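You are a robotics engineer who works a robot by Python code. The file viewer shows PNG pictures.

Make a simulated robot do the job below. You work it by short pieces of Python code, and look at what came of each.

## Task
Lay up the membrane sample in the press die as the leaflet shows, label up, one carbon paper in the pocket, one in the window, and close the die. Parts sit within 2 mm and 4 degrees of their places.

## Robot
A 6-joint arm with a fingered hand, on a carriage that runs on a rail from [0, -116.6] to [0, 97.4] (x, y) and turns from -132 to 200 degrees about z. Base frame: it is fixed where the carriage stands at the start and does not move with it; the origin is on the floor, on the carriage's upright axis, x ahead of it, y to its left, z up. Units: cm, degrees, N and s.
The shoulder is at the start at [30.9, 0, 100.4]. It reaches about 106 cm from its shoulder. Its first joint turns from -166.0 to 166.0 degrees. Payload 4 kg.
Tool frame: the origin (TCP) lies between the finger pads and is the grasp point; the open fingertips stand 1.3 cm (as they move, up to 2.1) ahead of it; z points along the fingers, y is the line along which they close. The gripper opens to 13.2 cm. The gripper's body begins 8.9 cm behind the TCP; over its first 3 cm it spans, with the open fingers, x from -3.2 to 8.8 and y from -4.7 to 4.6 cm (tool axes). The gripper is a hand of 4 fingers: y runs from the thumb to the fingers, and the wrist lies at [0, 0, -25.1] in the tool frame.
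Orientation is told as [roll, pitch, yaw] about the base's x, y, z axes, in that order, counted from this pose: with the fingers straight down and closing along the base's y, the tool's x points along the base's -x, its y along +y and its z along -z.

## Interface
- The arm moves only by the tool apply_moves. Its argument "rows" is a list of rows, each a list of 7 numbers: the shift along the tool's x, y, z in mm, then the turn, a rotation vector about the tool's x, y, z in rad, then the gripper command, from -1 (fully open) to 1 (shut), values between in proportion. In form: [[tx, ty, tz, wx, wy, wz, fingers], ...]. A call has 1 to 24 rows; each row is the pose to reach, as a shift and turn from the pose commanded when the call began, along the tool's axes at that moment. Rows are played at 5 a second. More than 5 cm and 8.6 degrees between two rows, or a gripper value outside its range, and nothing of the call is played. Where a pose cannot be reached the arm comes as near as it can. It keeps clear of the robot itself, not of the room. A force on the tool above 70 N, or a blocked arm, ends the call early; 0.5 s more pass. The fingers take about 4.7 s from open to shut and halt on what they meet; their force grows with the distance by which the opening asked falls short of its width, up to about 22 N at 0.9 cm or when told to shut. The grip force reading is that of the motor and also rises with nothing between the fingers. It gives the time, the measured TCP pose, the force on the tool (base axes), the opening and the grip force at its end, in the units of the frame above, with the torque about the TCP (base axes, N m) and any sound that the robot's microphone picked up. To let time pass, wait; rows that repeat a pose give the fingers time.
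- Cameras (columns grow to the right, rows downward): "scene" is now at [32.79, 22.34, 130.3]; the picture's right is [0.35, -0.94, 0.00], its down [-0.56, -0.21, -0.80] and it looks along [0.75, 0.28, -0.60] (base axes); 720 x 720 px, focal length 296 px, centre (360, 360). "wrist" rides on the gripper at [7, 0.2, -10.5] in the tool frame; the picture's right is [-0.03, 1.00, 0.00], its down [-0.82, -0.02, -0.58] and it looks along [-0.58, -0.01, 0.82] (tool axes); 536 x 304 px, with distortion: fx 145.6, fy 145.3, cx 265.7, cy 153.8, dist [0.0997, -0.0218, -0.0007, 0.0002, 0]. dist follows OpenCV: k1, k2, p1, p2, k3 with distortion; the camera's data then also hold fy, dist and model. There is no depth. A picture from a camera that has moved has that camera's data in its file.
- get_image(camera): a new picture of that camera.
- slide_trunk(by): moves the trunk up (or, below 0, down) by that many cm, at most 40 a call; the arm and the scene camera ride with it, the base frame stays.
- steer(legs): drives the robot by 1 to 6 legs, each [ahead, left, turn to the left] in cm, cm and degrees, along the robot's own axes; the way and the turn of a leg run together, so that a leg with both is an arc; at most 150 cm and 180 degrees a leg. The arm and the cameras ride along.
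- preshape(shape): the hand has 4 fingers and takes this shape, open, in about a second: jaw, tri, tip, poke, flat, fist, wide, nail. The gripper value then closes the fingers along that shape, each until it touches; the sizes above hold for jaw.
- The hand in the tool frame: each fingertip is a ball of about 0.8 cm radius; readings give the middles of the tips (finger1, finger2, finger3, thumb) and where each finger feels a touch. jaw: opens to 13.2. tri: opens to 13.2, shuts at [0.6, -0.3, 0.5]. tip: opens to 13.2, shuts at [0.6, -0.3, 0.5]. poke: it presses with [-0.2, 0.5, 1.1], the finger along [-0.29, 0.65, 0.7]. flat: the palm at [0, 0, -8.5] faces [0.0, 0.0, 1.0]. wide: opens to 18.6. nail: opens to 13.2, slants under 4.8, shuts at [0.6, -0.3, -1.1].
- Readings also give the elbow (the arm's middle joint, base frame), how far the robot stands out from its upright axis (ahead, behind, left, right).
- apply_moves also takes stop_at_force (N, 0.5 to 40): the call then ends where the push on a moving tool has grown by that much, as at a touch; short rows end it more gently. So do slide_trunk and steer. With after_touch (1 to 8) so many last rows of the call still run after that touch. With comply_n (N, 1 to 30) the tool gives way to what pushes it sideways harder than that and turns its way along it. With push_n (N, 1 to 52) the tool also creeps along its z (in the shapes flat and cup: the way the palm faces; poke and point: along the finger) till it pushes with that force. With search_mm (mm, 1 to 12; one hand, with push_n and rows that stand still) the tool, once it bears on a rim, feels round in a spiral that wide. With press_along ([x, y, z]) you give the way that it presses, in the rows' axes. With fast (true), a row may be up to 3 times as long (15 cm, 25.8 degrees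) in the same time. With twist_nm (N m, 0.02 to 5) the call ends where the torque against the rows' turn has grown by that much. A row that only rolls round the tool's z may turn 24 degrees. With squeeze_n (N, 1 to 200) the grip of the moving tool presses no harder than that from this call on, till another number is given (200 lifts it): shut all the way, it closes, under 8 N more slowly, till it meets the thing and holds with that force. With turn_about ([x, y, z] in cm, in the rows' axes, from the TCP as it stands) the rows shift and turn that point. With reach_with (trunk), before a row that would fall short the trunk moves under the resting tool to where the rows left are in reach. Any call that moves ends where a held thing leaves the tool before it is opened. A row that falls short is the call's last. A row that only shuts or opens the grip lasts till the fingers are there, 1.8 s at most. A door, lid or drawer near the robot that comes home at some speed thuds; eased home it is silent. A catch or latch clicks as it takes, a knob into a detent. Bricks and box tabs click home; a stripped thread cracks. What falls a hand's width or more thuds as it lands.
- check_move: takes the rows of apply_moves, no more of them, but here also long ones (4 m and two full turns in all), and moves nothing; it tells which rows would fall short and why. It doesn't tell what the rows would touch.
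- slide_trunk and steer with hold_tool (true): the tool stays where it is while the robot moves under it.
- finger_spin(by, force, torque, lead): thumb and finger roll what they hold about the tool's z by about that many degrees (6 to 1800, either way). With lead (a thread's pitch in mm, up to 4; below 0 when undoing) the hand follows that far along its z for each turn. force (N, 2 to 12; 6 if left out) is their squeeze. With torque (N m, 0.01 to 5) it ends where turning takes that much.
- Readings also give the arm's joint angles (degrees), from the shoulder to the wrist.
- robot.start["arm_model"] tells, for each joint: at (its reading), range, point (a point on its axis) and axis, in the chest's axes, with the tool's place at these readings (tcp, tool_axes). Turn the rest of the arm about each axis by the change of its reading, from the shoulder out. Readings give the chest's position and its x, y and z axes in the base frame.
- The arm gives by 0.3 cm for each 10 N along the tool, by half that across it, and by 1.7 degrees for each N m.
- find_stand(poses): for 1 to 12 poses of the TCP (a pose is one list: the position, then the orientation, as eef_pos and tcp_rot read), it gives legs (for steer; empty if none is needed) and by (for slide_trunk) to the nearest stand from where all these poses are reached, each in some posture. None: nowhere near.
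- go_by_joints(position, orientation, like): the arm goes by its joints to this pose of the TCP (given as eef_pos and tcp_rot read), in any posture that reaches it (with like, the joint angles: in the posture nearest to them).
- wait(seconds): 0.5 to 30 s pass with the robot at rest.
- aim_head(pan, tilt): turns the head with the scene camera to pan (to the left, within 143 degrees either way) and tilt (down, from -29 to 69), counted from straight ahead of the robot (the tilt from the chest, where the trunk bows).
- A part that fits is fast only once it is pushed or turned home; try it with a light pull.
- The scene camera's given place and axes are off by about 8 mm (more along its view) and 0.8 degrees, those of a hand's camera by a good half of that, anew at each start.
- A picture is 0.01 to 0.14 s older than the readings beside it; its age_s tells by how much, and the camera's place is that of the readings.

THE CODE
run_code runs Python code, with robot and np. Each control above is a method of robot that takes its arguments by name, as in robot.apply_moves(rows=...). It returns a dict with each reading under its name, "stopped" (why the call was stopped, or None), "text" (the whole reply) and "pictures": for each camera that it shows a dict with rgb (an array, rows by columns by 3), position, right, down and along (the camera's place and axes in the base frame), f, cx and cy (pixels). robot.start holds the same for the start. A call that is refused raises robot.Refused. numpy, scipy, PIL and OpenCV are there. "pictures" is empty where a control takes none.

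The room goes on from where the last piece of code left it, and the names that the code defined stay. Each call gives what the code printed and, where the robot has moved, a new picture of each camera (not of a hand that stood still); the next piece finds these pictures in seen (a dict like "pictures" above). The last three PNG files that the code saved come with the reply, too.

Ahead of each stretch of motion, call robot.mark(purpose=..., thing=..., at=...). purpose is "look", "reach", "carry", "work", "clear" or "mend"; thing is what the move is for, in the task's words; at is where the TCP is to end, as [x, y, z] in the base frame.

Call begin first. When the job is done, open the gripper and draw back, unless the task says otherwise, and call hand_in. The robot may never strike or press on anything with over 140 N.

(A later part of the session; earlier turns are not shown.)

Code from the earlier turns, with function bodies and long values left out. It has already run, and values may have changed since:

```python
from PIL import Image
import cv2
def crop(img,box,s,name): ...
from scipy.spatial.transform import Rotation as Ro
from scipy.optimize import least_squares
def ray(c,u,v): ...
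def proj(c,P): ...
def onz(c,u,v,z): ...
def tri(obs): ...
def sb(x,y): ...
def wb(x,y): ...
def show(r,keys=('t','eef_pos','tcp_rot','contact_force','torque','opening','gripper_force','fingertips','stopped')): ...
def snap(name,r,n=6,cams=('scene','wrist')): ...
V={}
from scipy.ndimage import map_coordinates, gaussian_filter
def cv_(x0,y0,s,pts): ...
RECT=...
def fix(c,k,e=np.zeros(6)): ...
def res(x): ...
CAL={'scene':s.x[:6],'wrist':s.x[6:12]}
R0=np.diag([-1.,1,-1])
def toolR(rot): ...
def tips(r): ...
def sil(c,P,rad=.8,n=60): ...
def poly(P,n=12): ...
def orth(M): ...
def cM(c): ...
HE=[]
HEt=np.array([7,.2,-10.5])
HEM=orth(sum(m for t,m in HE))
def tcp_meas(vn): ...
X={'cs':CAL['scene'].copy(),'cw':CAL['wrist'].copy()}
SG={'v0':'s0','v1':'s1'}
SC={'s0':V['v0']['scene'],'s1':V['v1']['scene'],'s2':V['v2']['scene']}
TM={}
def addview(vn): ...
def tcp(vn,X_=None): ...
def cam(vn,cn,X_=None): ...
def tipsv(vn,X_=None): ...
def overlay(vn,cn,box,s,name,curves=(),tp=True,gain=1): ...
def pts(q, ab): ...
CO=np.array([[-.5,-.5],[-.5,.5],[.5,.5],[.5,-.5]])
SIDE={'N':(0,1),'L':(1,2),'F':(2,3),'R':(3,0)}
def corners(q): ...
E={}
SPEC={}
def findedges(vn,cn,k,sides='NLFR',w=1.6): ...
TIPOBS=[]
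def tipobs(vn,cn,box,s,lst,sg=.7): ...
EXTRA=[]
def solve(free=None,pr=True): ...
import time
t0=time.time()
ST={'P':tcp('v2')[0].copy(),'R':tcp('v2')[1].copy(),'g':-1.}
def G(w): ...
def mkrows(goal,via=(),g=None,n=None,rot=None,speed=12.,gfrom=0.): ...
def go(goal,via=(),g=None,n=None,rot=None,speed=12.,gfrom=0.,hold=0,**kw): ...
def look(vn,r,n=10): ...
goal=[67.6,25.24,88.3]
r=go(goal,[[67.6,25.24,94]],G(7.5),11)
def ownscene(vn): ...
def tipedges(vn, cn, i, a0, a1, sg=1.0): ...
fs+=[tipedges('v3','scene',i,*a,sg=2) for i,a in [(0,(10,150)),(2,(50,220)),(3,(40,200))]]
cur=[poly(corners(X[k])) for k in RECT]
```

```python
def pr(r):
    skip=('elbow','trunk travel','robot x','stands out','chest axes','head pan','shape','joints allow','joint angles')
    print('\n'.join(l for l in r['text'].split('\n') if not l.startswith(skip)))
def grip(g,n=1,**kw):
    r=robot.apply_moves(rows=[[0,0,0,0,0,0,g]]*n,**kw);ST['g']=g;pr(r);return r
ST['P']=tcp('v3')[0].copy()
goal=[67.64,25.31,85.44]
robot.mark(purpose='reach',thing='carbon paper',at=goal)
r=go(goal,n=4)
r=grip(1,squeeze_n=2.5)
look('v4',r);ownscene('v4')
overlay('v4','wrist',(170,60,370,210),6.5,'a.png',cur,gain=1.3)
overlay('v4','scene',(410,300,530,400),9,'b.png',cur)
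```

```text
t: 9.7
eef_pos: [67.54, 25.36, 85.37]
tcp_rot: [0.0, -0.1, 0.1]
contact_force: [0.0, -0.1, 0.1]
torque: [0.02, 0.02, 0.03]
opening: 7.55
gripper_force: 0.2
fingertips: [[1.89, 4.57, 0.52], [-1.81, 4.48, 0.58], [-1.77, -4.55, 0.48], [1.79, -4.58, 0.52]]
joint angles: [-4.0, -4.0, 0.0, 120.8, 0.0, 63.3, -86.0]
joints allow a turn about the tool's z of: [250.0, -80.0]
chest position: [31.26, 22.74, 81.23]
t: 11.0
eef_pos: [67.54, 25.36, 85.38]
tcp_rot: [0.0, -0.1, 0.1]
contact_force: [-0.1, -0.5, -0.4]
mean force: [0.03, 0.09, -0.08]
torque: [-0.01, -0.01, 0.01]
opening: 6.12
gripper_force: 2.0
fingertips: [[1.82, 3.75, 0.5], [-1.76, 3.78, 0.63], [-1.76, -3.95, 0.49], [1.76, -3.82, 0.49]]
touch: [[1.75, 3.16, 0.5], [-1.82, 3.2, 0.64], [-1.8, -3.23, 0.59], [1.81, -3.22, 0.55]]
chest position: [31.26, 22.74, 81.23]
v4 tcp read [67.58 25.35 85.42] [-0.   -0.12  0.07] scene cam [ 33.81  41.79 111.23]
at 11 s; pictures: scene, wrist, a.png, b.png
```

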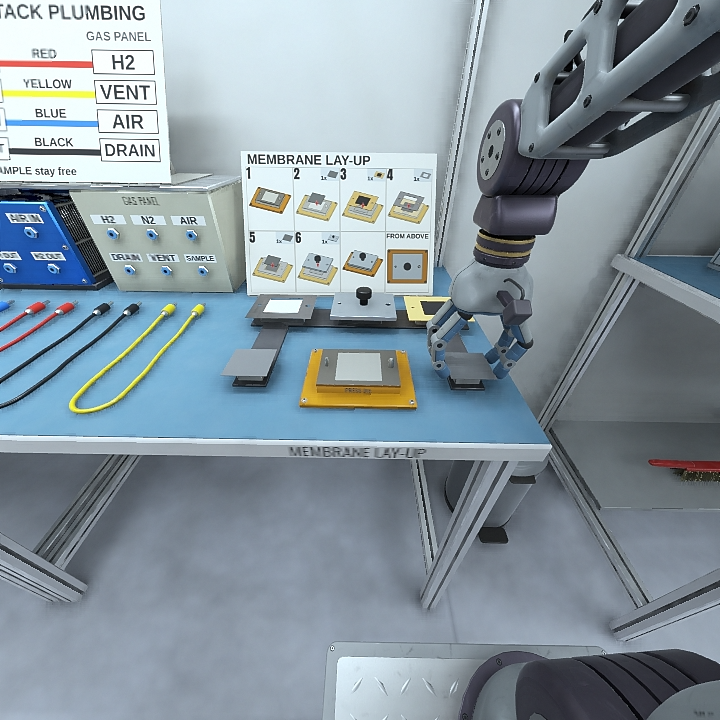

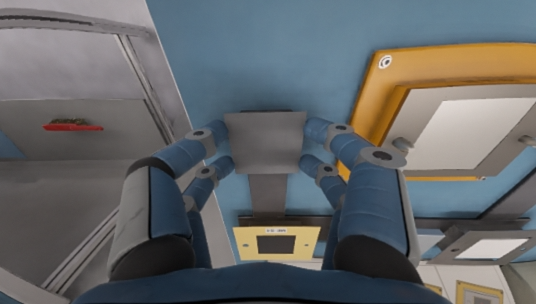

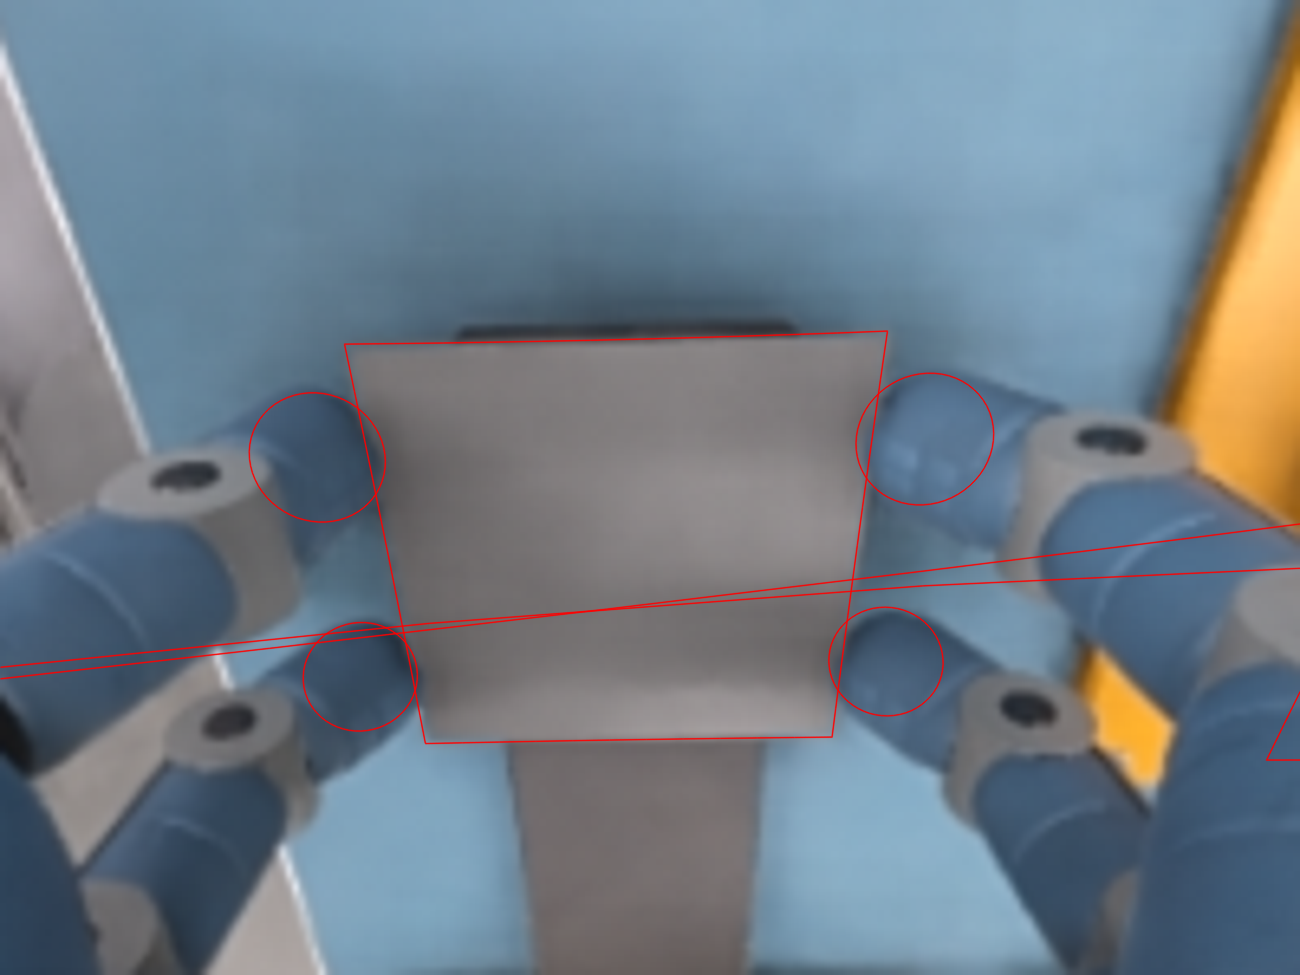

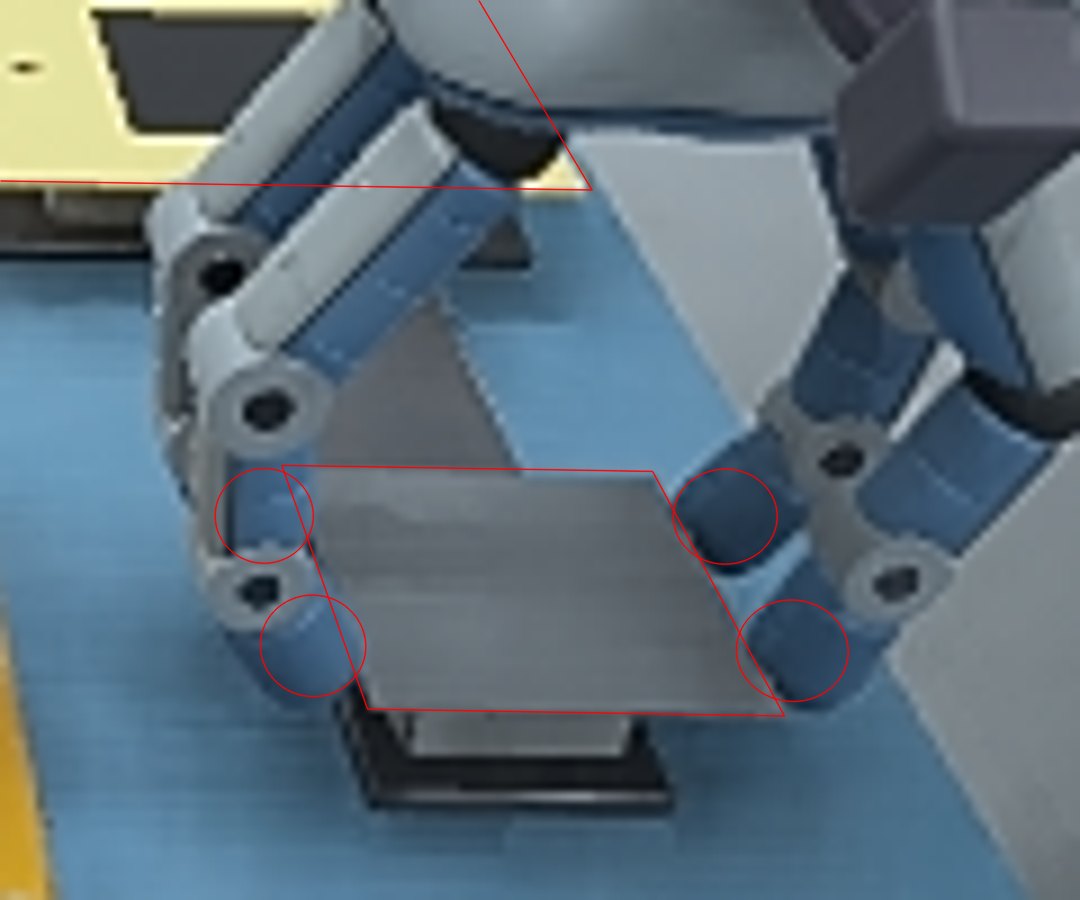

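```python
def held(key,src,vn,off=None):
    # a free rectangle for a held sheet in view vn
    q=np.r_[X[src][:6],0,0]
    if off is not None:q[:3]=tcp(vn)[0]+off
    X[key]=q;EXTRA.append(lambda Y:np.r_[(Y[key][3:5]-Y[src][3:5])/.005,Y[key][6:8]/2])
held('h4','cpR','v4')
SD=[('N',0,1),('F',0,1),('L',.42,.62),('R',.38,.58),('L',0,.08),('R',.92,1)]
findedges('v4','wrist','h4',SD)
findedges('v4','wrist','pocket',[('N',0,1),('L',0,1),('F',0,1),('R',.3,1)],w=2);findedges('v4','wrist','mem')
for k in('cpL','pocket','die','fr'):findedges('v4','scene',k)
findedges('v4','scene','h4',[('N',0,1),('F',.2,1)])
solve(['h4','tv4','sv4']);off=X['h4'][:3]-tcp('v4')[0];print('sheet - tcp',off)
goal=ST['P']+np.r_[X['pocket'][:2]-X['h4'][:2],0];goal[2]=86.4;print(goal)
P=ST['P'];via=[[P[0],P[1],90],[P[0],P[1]+2,90],[goal[0],goal[1]-2,90],[goal[0],goal[1],90]]
robot.mark(purpose='carry',thing='carbon paper',at=[float(a) for a in goal])
r=go(goal,via,n=14)
look('v5',r);ownscene('v5');held('h5','cpR','v5',off)
def cs(*ks):return [poly(corners(X[k])) for k in ks]
overlay('v5','wrist',(170,60,370,210),6.5,'a.png',cs('h5','pocket','die'),gain=1.2,tp=False)
overlay('v5','scene',(300,310,420,410),9,'b.png',cs('h5','pocket','die'),tp=False)
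```

```text
rms 0.38579951188264866
h4 [67.67 25.21 84.77  6.42  6.42  0.51  0.92  0.76] +- [0.02 0.01 0.02 0.   0.   0.18 0.35 0.16]
tv4 [ 0.02 -0.13 -0.    0.12  0.12  0.14] +- [0.01 0.01 0.01 0.04 0.04 0.04]
sv4 [ 0.02 -0.01  0.02  0.   -0.    0.02] +- [0.02 0.02 0.02 0.03 0.02 0.02]
sheet - tcp [ 0.07 -0.02 -0.64]
[67.57 41.41 86.4 ]
t: 14.4
eef_pos: [67.56, 41.34, 86.31]
tcp_rot: [0.0, -0.1, 0.1]
contact_force: [-0.3, 0.1, 0.3]
torque: [-0.01, 0.01, -0.01]
opening: 6.11
gripper_force: 2.4
fingertips: [[1.85, 3.91, 0.5], [-1.81, 3.75, 0.46], [-1.8, -3.78, 0.48], [1.76, -3.82, 0.49]]
touch: [[1.77, 3.23, 0.51], [-1.76, 3.28, 0.51], [-1.78, -3.24, 0.52], [1.78, -3.17, 0.54]]
joint angles: [-27.1, 1.3, 0.0, 113.5, 0.0, 65.2, -62.9]
joints allow a turn about the tool's z of: [230.0, -110.0]
chest position: [31.26, 22.74, 81.23]
v5 tcp read [67.58 41.31 86.26] [ 0.02 -0.12  0.05] scene cam [ 33.81  41.79 111.23]
at 14 s; pictures: scene, wrist, a.png, b.png
```

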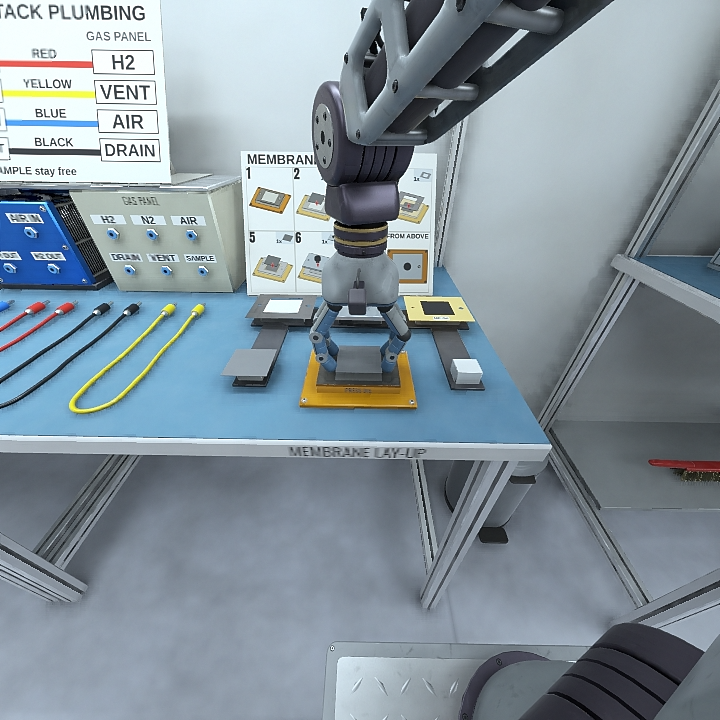

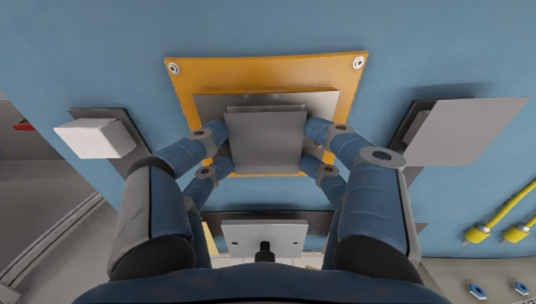

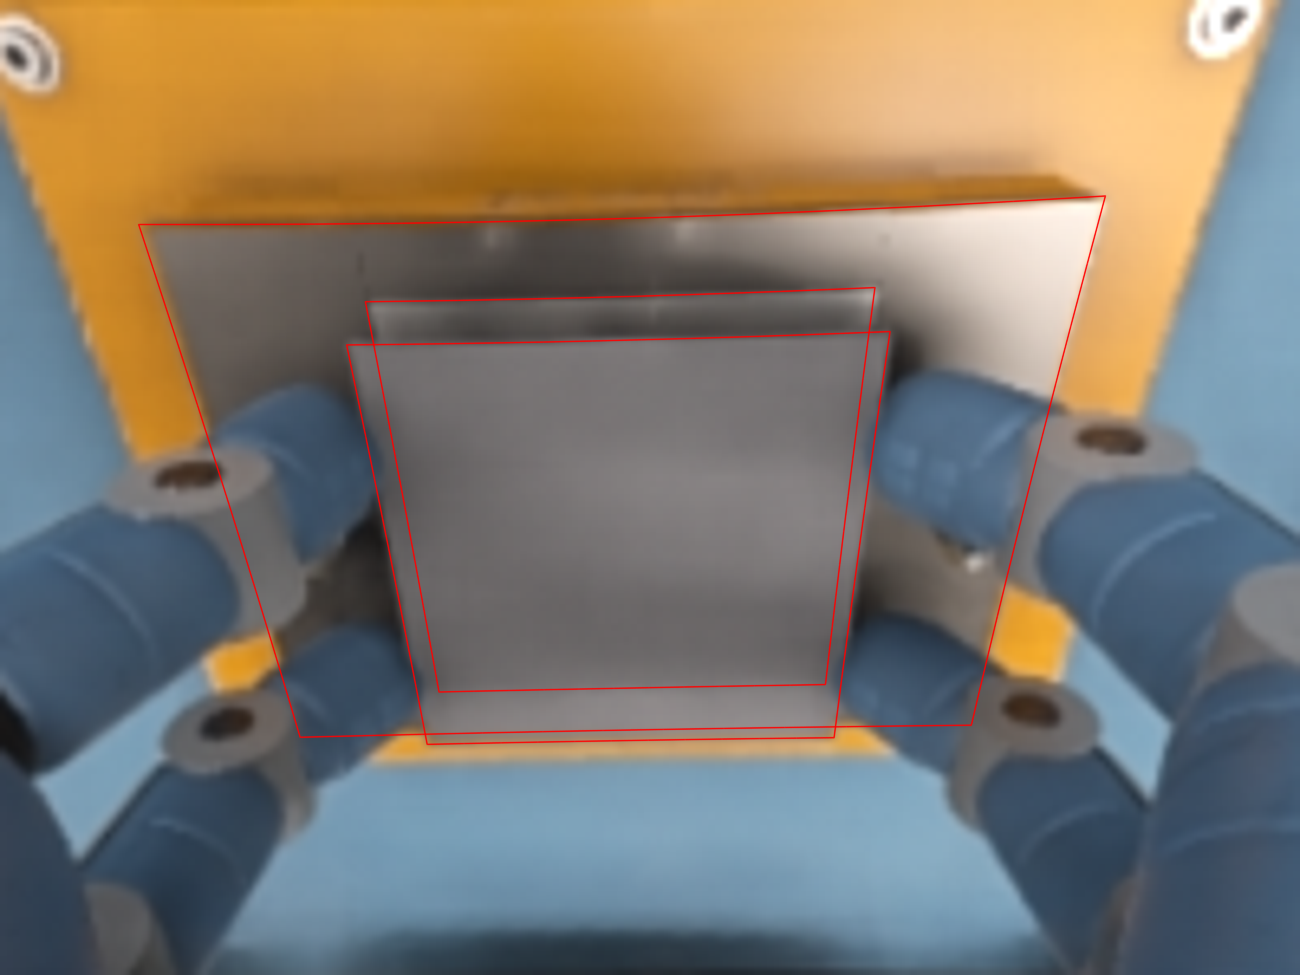

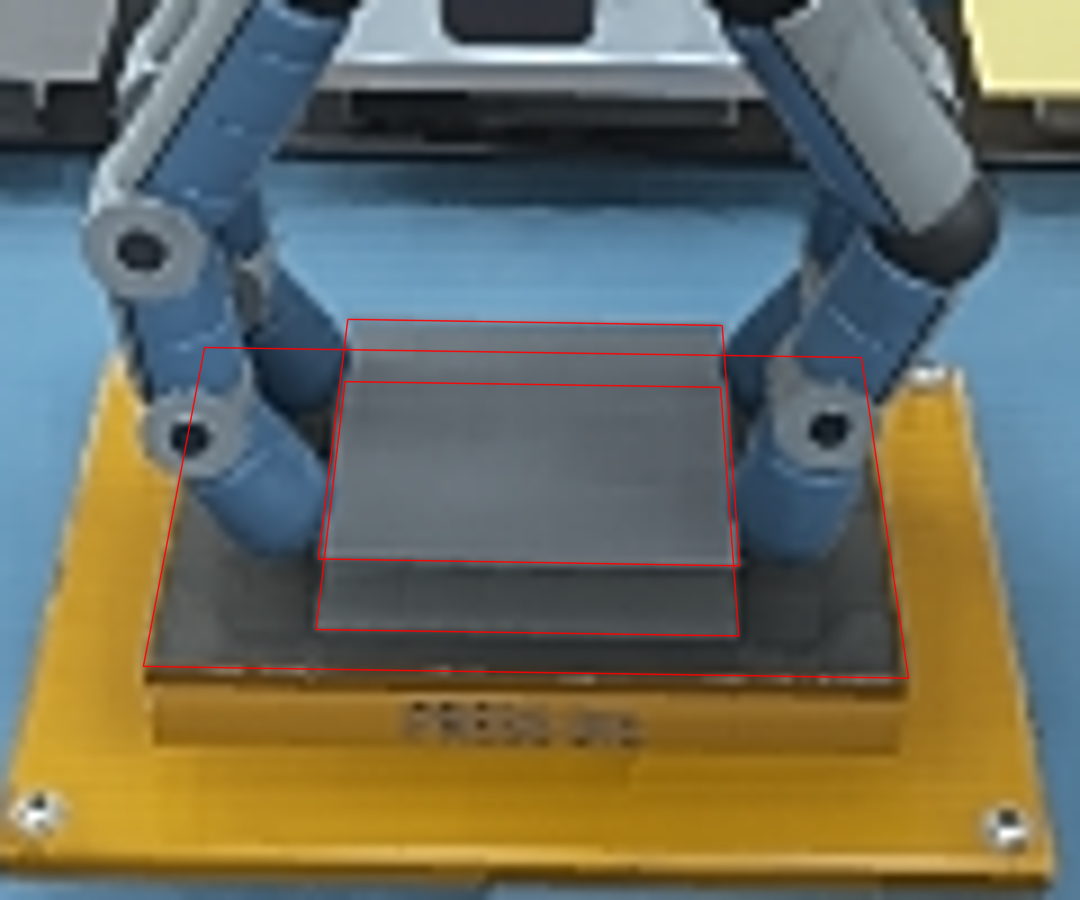

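```python
del E['v4','wrist','pocket']
def downw():
    for (a,b,k),e in E.items():
        if b=='wrist' and 'dw' not in e:
            rr=np.linalg.norm(e['uv']-[266,154],axis=1);e['w']=e['w']/(1+(rr/150)**4);e['dw']=1
findedges('v5','wrist','h5',SD);findedges('v5','wrist','pocket',[('N',0,1)]);findedges('v5','wrist','die',[('N',0,1),('L',0,.3),('R',.7,1)])
findedges('v5','scene','h5',[('N',0,1),('F',0,1),('L',.3,.6),('R',.4,.6),('L',.86,1),('R',0,.12)]);findedges('v5','scene','pocket',[('N',0,1),('L',0,.2),('R',.8,1)])
findedges('v5','scene','die',[('N',0,1),('L',0,.45),('R',.55,1)]);findedges('v5','scene','cpL');findedges('v5','scene','mem','NFR')
X['top']=np.array([85.6,40.67,85.56,10,12,-.77]);findedges('v5','wrist','top','NLR',w=2)
EXTRA.append(lambda Y:(Y['top'][3:5]-[10,12])/.03)
downw();solve()
for a,b in(('h4','v4'),('h5','v5')):print(X[a][:3]-tcp(b)[0],tcp(b)[0])
print(X['h5'][:3]-X['pocket'][:3])
overlay('v5','wrist',(170,60,370,280),5,'a.png',cs('h5','pocket','die','top'),gain=1.2,tp=False)
```

```text
rms 0.36420316225141475
cs [ 0.72 -0.06 -0.69 -0.55 -0.05 -0.97] +- [0.08 0.07 0.07 0.07 0.1  0.08]
cw [ 0.03  0.09  0.    0.51 -0.24 -0.14] +- [0.03 0.03 0.05 0.07 0.08 0.09]
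pocket [67.58 41.33 84.31  6.53  6.56  0.05] +- [0.04 0.03 0.05 0.01 0.01 0.13]
die [67.58 41.33 84.31  8.42 11.62  0.02] +- [0.04 0.03 0.05 0.02 0.02 0.12]
cpR [67.61 25.33 84.78  6.41  6.41  0.02] +- [0.04 0.03 0.05 0.01 0.01 0.15]
cpL [67.57 57.3  84.78  6.42  6.4   0.12] +- [0.07 0.05 0.06 0.02 0.01 0.17]
mem [85.61 26.36 84.79 10.17 12.09  0.03] +- [0.06 0.05 0.06 0.03 0.02 0.14]
fr [85.55 56.33 84.73 10.02 12.02  0.2 ] +- [0.09 0.06 0.07 0.03 0.03 0.17]
top [85.21 40.68 85.55 10.02 12.   -0.74] +- [0.07 0.05 0.06 0.03 0.02 0.18]
s0 [-0.03 -0.01  0.02 -0.03 -0.03 -0.01] +- [0.05 0.05 0.06 0.06 0.06 0.05]
s1 [ 0.02  0.02 -0.1   0.04  0.   -0.03] +- [0.05 0.05 0.06 0.06 0.05 0.05]
s2 [-0.01 -0.01 -0.01 -0.02  0.01  0.02] +- [0.04 0.04 0.04 0.05 0.04 0.04]
tv0 [ 0.02  0.02 -0.   -0.   -0.03 -0.05] +- [0.04 0.04 0.04 0.06 0.07 0.07]
tv1 [-0.01  0.04 -0.01  0.02  0.04  0.01] +- [0.04 0.04 0.04 0.06 0.06 0.05]
tv2 [ 0.02 -0.01  0.01 -0.    0.02  0.04] +- [0.03 0.03 0.03 0.06 0.06 0.05]
tv3 [-0.03  0.   -0.02  0.04 -0.05 -0.03] +- [0.03 0.02 0.03 0.06 0.06 0.05]
sv3 [ 0.   -0.01  0.03  0.   -0.   -0.01] +- [0.04 0.04 0.04 0.05 0.05 0.04]
rad [0.82] +- [0.02]
tv4 [-0.   -0.04  0.   -0.04  0.12 -0.02] +- [0.03 0.03 0.03 0.08 0.08 0.07]
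sv4 [ 0.   -0.01  0.02  0.01  0.    0.01] +- [0.04 0.04 0.04 0.05 0.05 0.05]
h4 [67.63 25.29 84.79  6.41  6.41  0.35  0.8   0.76] +- [0.05 0.04 0.06 0.01 0.01 0.22 0.36 0.18]
tv5 [-0.   -0.01  0.01 -0.03 -0.06  0.04] +- [0.03 0.03 0.03 0.08 0.07 0.06]
sv5 [ 0.01  0.    0.03 -0.01  0.02  0.01] +- [0.04 0.04 0.04 0.05 0.05 0.05]
h5 [67.63 41.29 85.66  6.41  6.41 -0.17 -0.01 -0.12] +- [0.04 0.03 0.05 0.01 0.01 0.2  0.33 0.17]
[ 0.06 -0.02 -0.63] [67.57 25.32 85.43]
[ 0.05 -0.01 -0.61] [67.57 41.3  86.27]
[ 0.04 -0.03  1.35]
at 14 s; pictures: a.png
```

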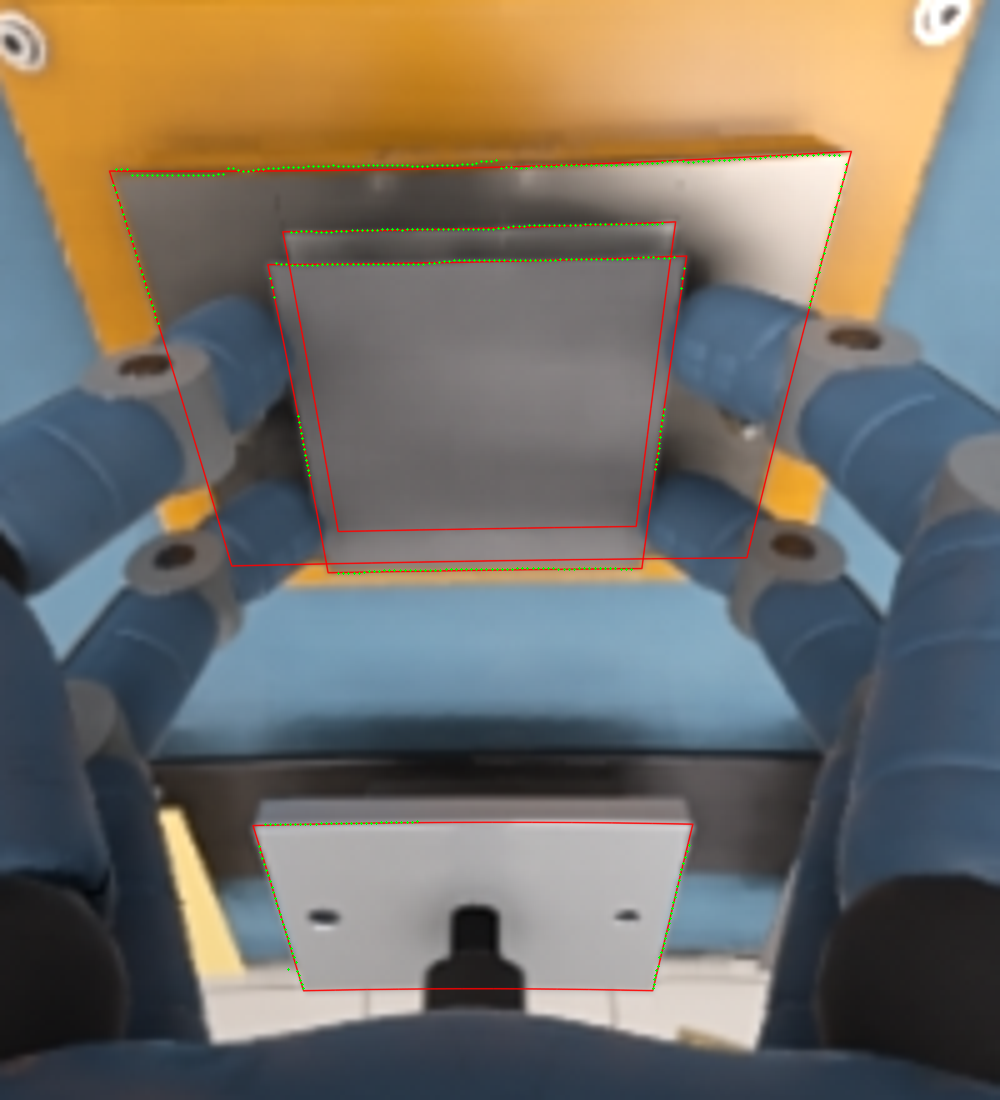

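```python
goal=ST['P']+[-.04,.03,-.55]
robot.mark(purpose='carry',thing='carbon paper',at=[67.53,41.33,85.72])
r=go(goal,n=3,stop_at_force=3)
off=X['h5'][:3]-tcp('v5')[0]
look('v6',r);ownscene('v6');held('h6','cpR','v6',off)
def fitpaper(vn,h):
    findedges(vn,'wrist',h,SD);findedges(vn,'wrist','die',[('N',0,1),('L',0,.3),('R',.7,1)])
    findedges(vn,'scene',h,[('N',0,1),('F',0,1),('L',.3,.6),('R',.4,.6),('L',.86,1),('R',0,.12)])
    findedges(vn,'scene','die',[('N',0,1),('L',0,.35),('R',.65,1)]);findedges(vn,'scene','cpL');findedges(vn,'scene','mem','NFR')
fitpaper('v6','h6');findedges('v6','wrist','pocket','N');findedges('v6','wrist','top','NLR')
solve(['h6','tv6','sv6']);print(tcp('v6')[0],X['h6'][:3]-X['pocket'][:3])
overlay('v6','wrist',(170,60,370,210),6.5,'a.png',cs('h6','pocket','die'),gain=1.2,tp=False)
```

```text
t: 15.3
eef_pos: [67.44, 41.44, 85.75]
tcp_rot: [0.0, -0.1, 0.1]
contact_force: [-0.2, 0.1, 0.8]
torque: [0.02, -0.02, -0.01]
opening: 6.08
gripper_force: 2.7
fingertips: [[1.85, 3.91, 0.5], [-1.81, 3.75, 0.46], [-1.8, -3.78, 0.48], [1.76, -3.82, 0.49]]
touch: [[1.81, 3.45, 0.83], [-1.81, 3.1, 0.48], [-1.81, -3.15, 0.52], [1.83, -3.12, 0.49]]
joint angles: [-27.2, 1.4, 0.0, 114.1, 0.0, 64.5, -62.8]
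joints allow a turn about the tool's z of: [230.0, -110.0]
chest position: [31.26, 22.74, 81.23]
v6 tcp read [67.45 41.42 85.82] [ 0.03 -0.1   0.07] scene cam [ 33.8   41.78 111.23]
rms 0.401520590327377
h6 [67.56 41.32 85.25  6.42  6.41 -0.06  0.87 -1.29] +- [0.01 0.01 0.02 0.01 0.   0.16 0.37 0.19]
tv6 [ 0.04 -0.08  0.01 -0.   -0.13  0.03] +- [0.01 0.01 0.01 0.07 0.04 0.03]
sv6 [-0.03 -0.01  0.02  0.04  0.01 -0.  ] +- [0.02 0.02 0.03 0.03 0.02 0.02]
[67.49 41.34 85.82] [-0.02 -0.01  0.95]
at 15 s; pictures: scene, wrist, a.png
```

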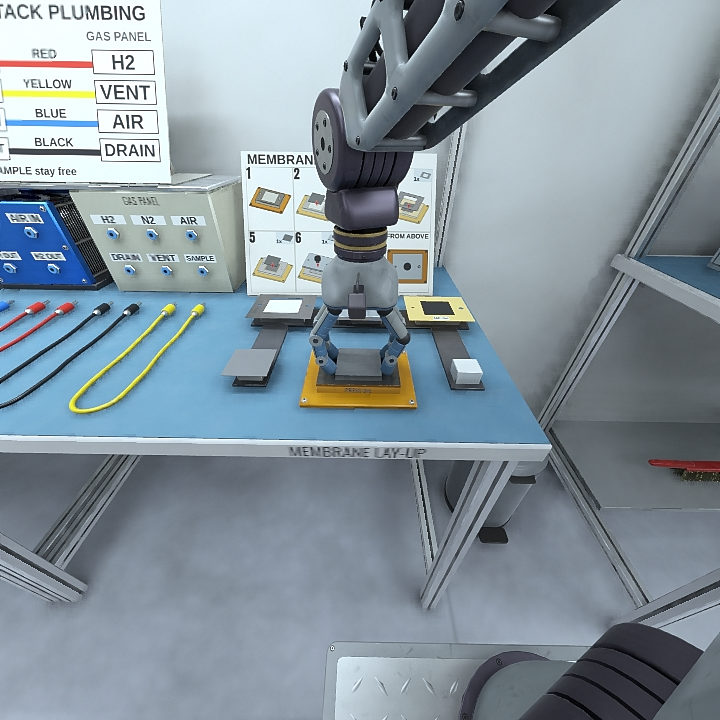

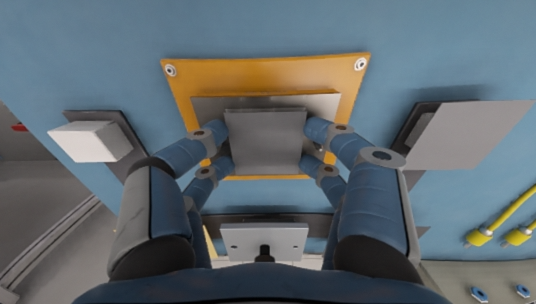

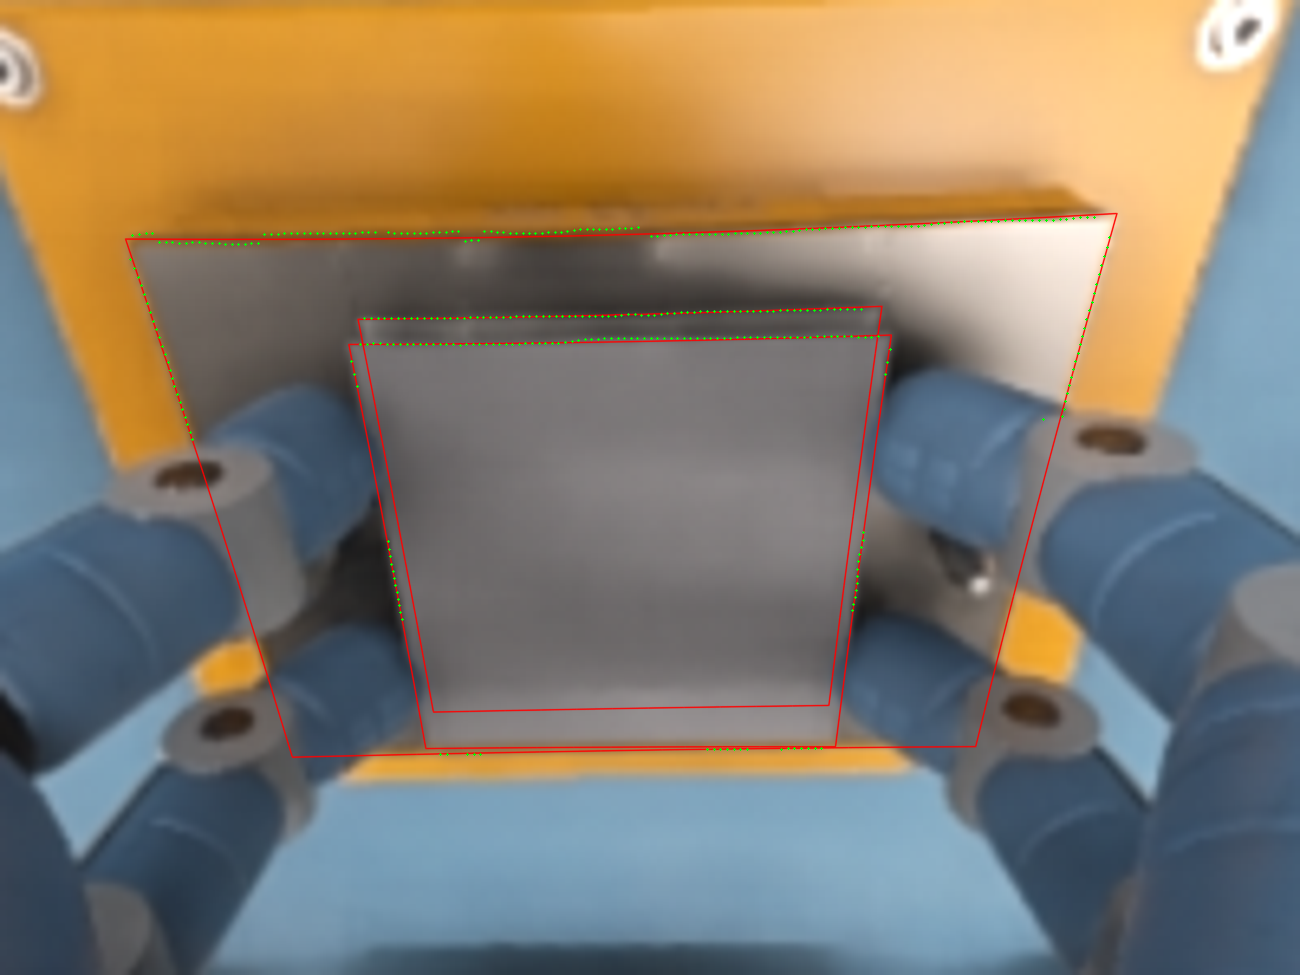

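```python
robot.mark(purpose='clear',thing='carbon paper',at=[67.5,41.34,85.8])
r=grip(G(7.2))
look('v7',r);ownscene('v7')
X['c1']=np.r_[X['pocket'][:3],6.41,6.41,0]
overlay('v7','wrist',(200,90,335,190),10,'a.png',[],gain=1.5,tp=False)
overlay('v7','scene',(310,335,410,400),12,'b.png',[],gain=1.4,tp=False)
```

```text
t: 16.7
eef_pos: [67.44, 41.44, 85.73]
tcp_rot: [0.0, -0.1, 0.1]
contact_force: [0.1, -0.7, 0.5]
mean force: [-0.24, -0.11, 0.81]
torque: [0.04, -0.01, -0.01]
opening: 7.14
gripper_force: 0.1
fingertips: [[1.81, 4.63, 0.52], [-1.78, 4.33, 0.49], [-1.85, -4.3, 0.42], [1.78, -4.3, 0.43]]
chest position: [31.26, 22.74, 81.23]
v7 tcp read [67.45 41.43 85.8 ] [ 0.01 -0.1   0.08] scene cam [ 33.81  41.79 111.23]
at 17 s; pictures: scene, wrist, a.png, b.png
```

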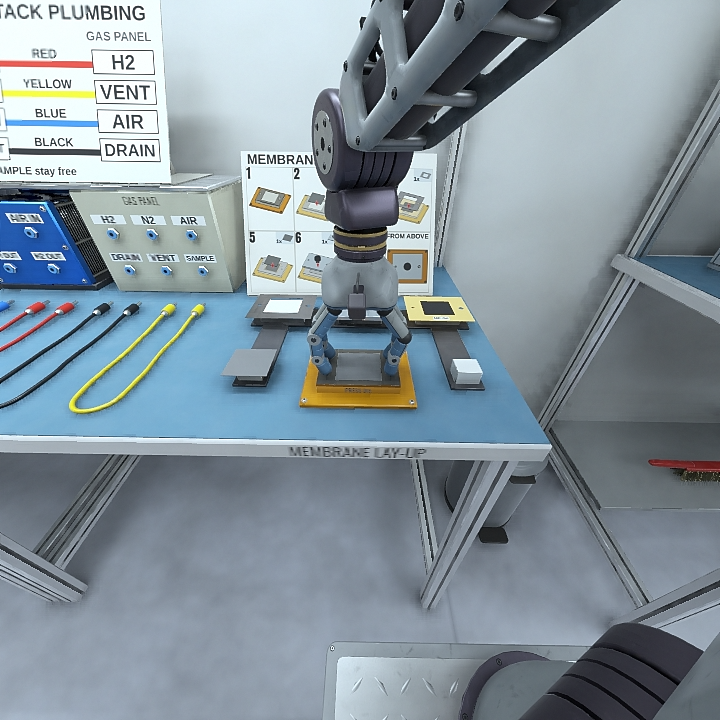

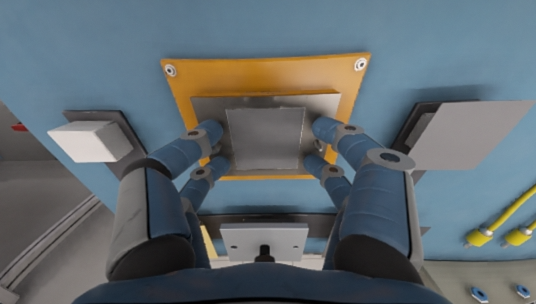

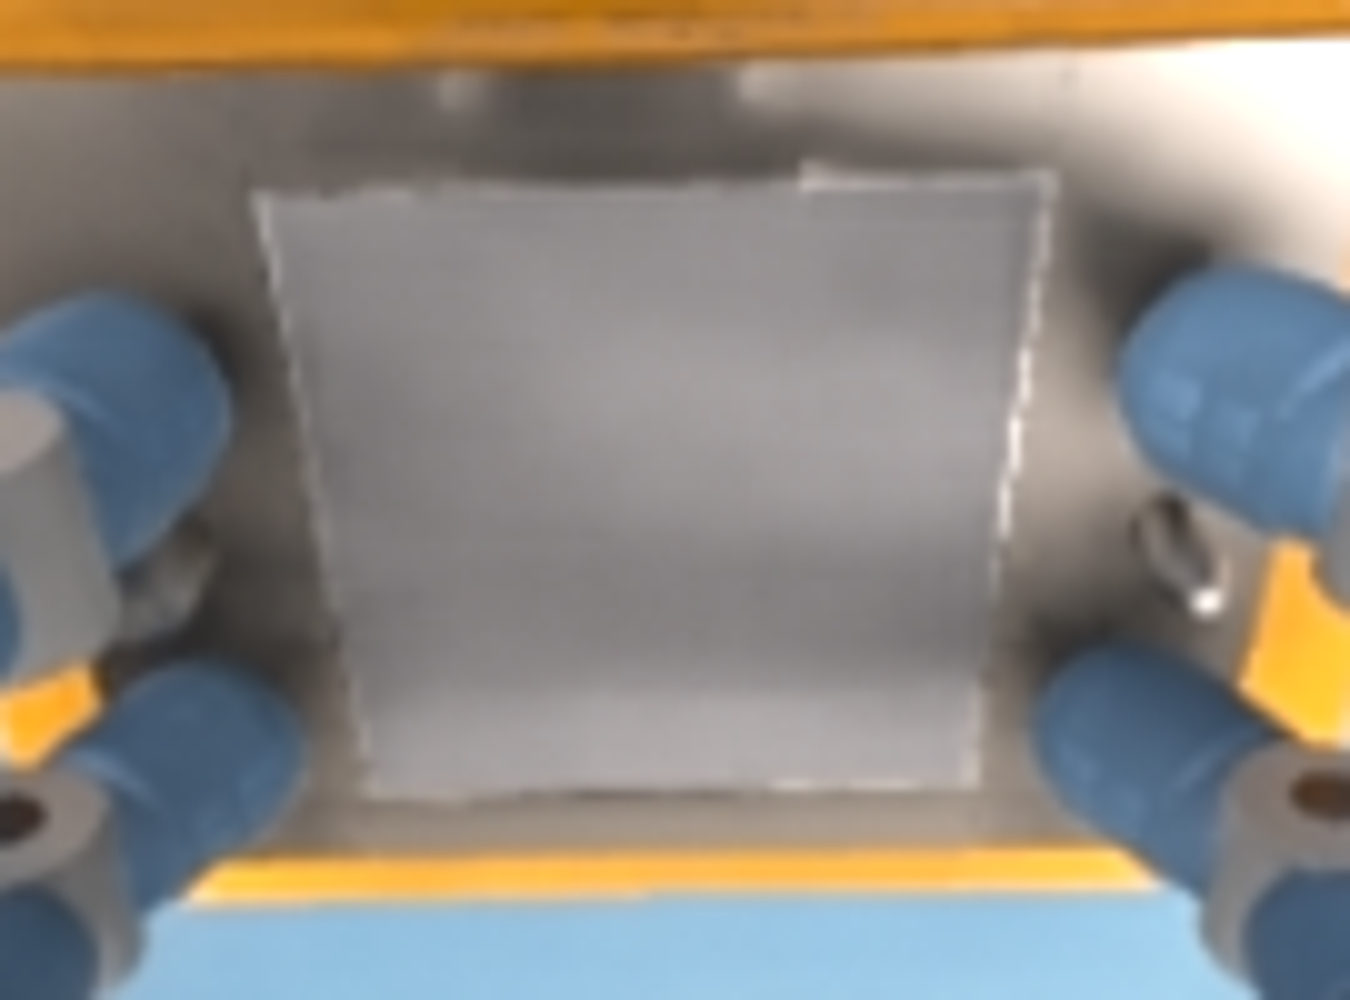

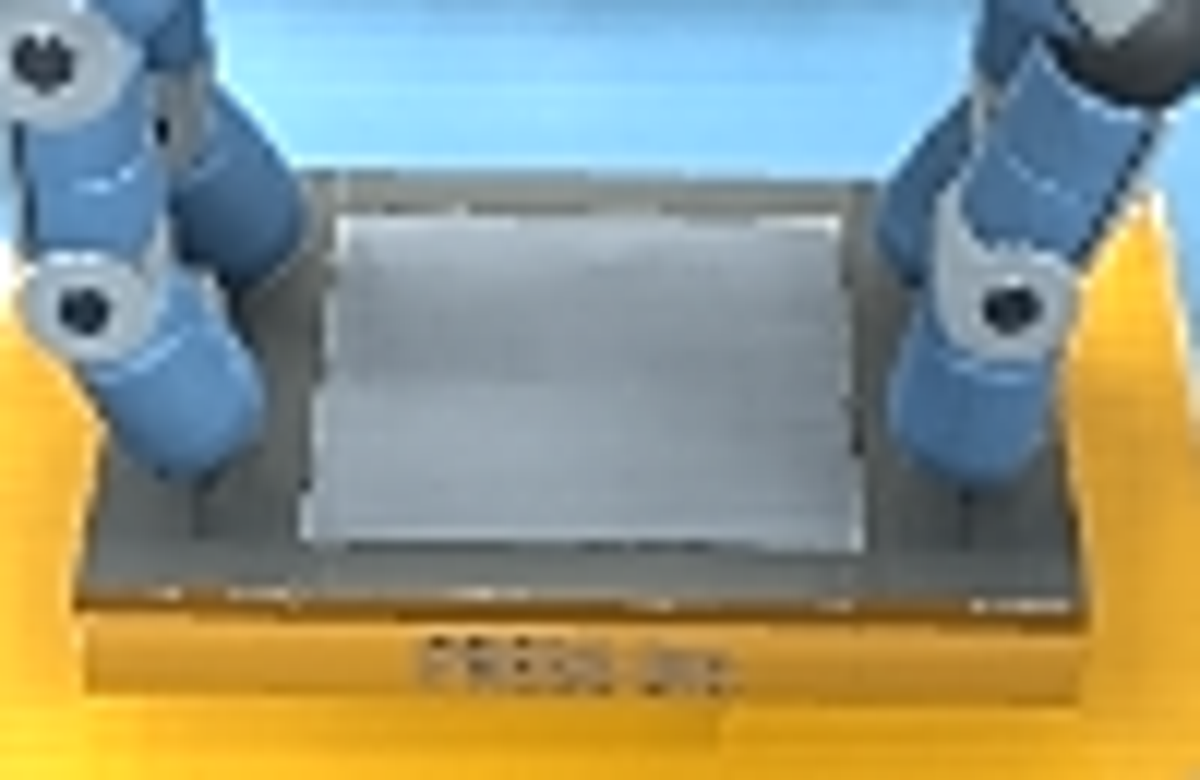

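```python
X['tv7']=X['tv6'].copy()
ST['P']=np.array([67.52,41.38,85.82]);P=ST['P']
goal=[85.6,26.34,87.6]
via=[[P[0],P[1],92],[P[0],P[1]-1,93],[74,27,93],[85.6,26.34,93]]
rows=mkrows(goal,via,G(12.7),16,gfrom=.08);print(robot.check_move(rows=rows)['text'])
robot.mark(purpose='reach',thing='membrane sample',at=goal)
r=go(goal,via,G(12.7),16,gfrom=.08)
look('v8',r);ownscene('v8')
findedges('v8','wrist','mem',[('N',0,1),('F',0,1),('L',0,.4),('R',.6,1)],w=2.5)
findedges('v8','scene','die');findedges('v8','scene','cpL');findedges('v8','scene','fr');findedges('v8','scene','mem','N')
downw();solve(['mem','tv8','sv8']);print(tcp('v8')[0])
overlay('v8','wrist',(140,50,420,220),5,'a.png',cs('mem','top'),gain=1.1)
overlay('v8','scene',(310,260,490,410),7,'b.png',[],tp=False)
```

```text
every row is in reach
fingertips at the last pose, as now bent (base frame): [[83.8, 30.9, 87.0], [87.4, 30.6, 87.0], [87.4, 22.0, 87.0], [83.8, 22.0, 87.0]]
t: 20.2
eef_pos: [85.44, 26.34, 87.5]
tcp_rot: [0.0, 0.0, 0.1]
contact_force: [-0.8, -0.7, 0.0]
torque: [-0.03, 0.0, -0.03]
opening: 12.71
gripper_force: 0.0
fingertips: [[1.88, 7.23, 0.59], [-1.73, 7.18, 0.45], [-1.8, -7.27, 0.6], [1.84, -7.23, 0.48]]
joint angles: [-3.7, 18.6, 0.0, 89.0, 0.0, 72.4, -86.2]
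joints allow a turn about the tool's z of: [250.0, -80.0]
chest position: [31.26, 22.74, 81.23]
v8 tcp read [85.42 26.31 87.47] [ 0.01 -0.04  0.12] scene cam [ 33.81  41.79 111.23]
rms 0.39125743446715827
mem [85.61 26.36 84.78 10.14 12.1   0.1 ] +- [0.02 0.01 0.01 0.02 0.01 0.07]
tv8 [-0.01 -0.01  0.11  0.02 -0.09 -0.04] +- [0.02 0.01 0.02 0.08 0.1  0.07]
sv8 [ 0.   -0.01  0.02  0.01 -0.   -0.  ] +- [0.02 0.02 0.03 0.03 0.02 0.02]
[85.41 26.3  87.58]
at 20 s; pictures: scene, wrist, a.png, b.png
```

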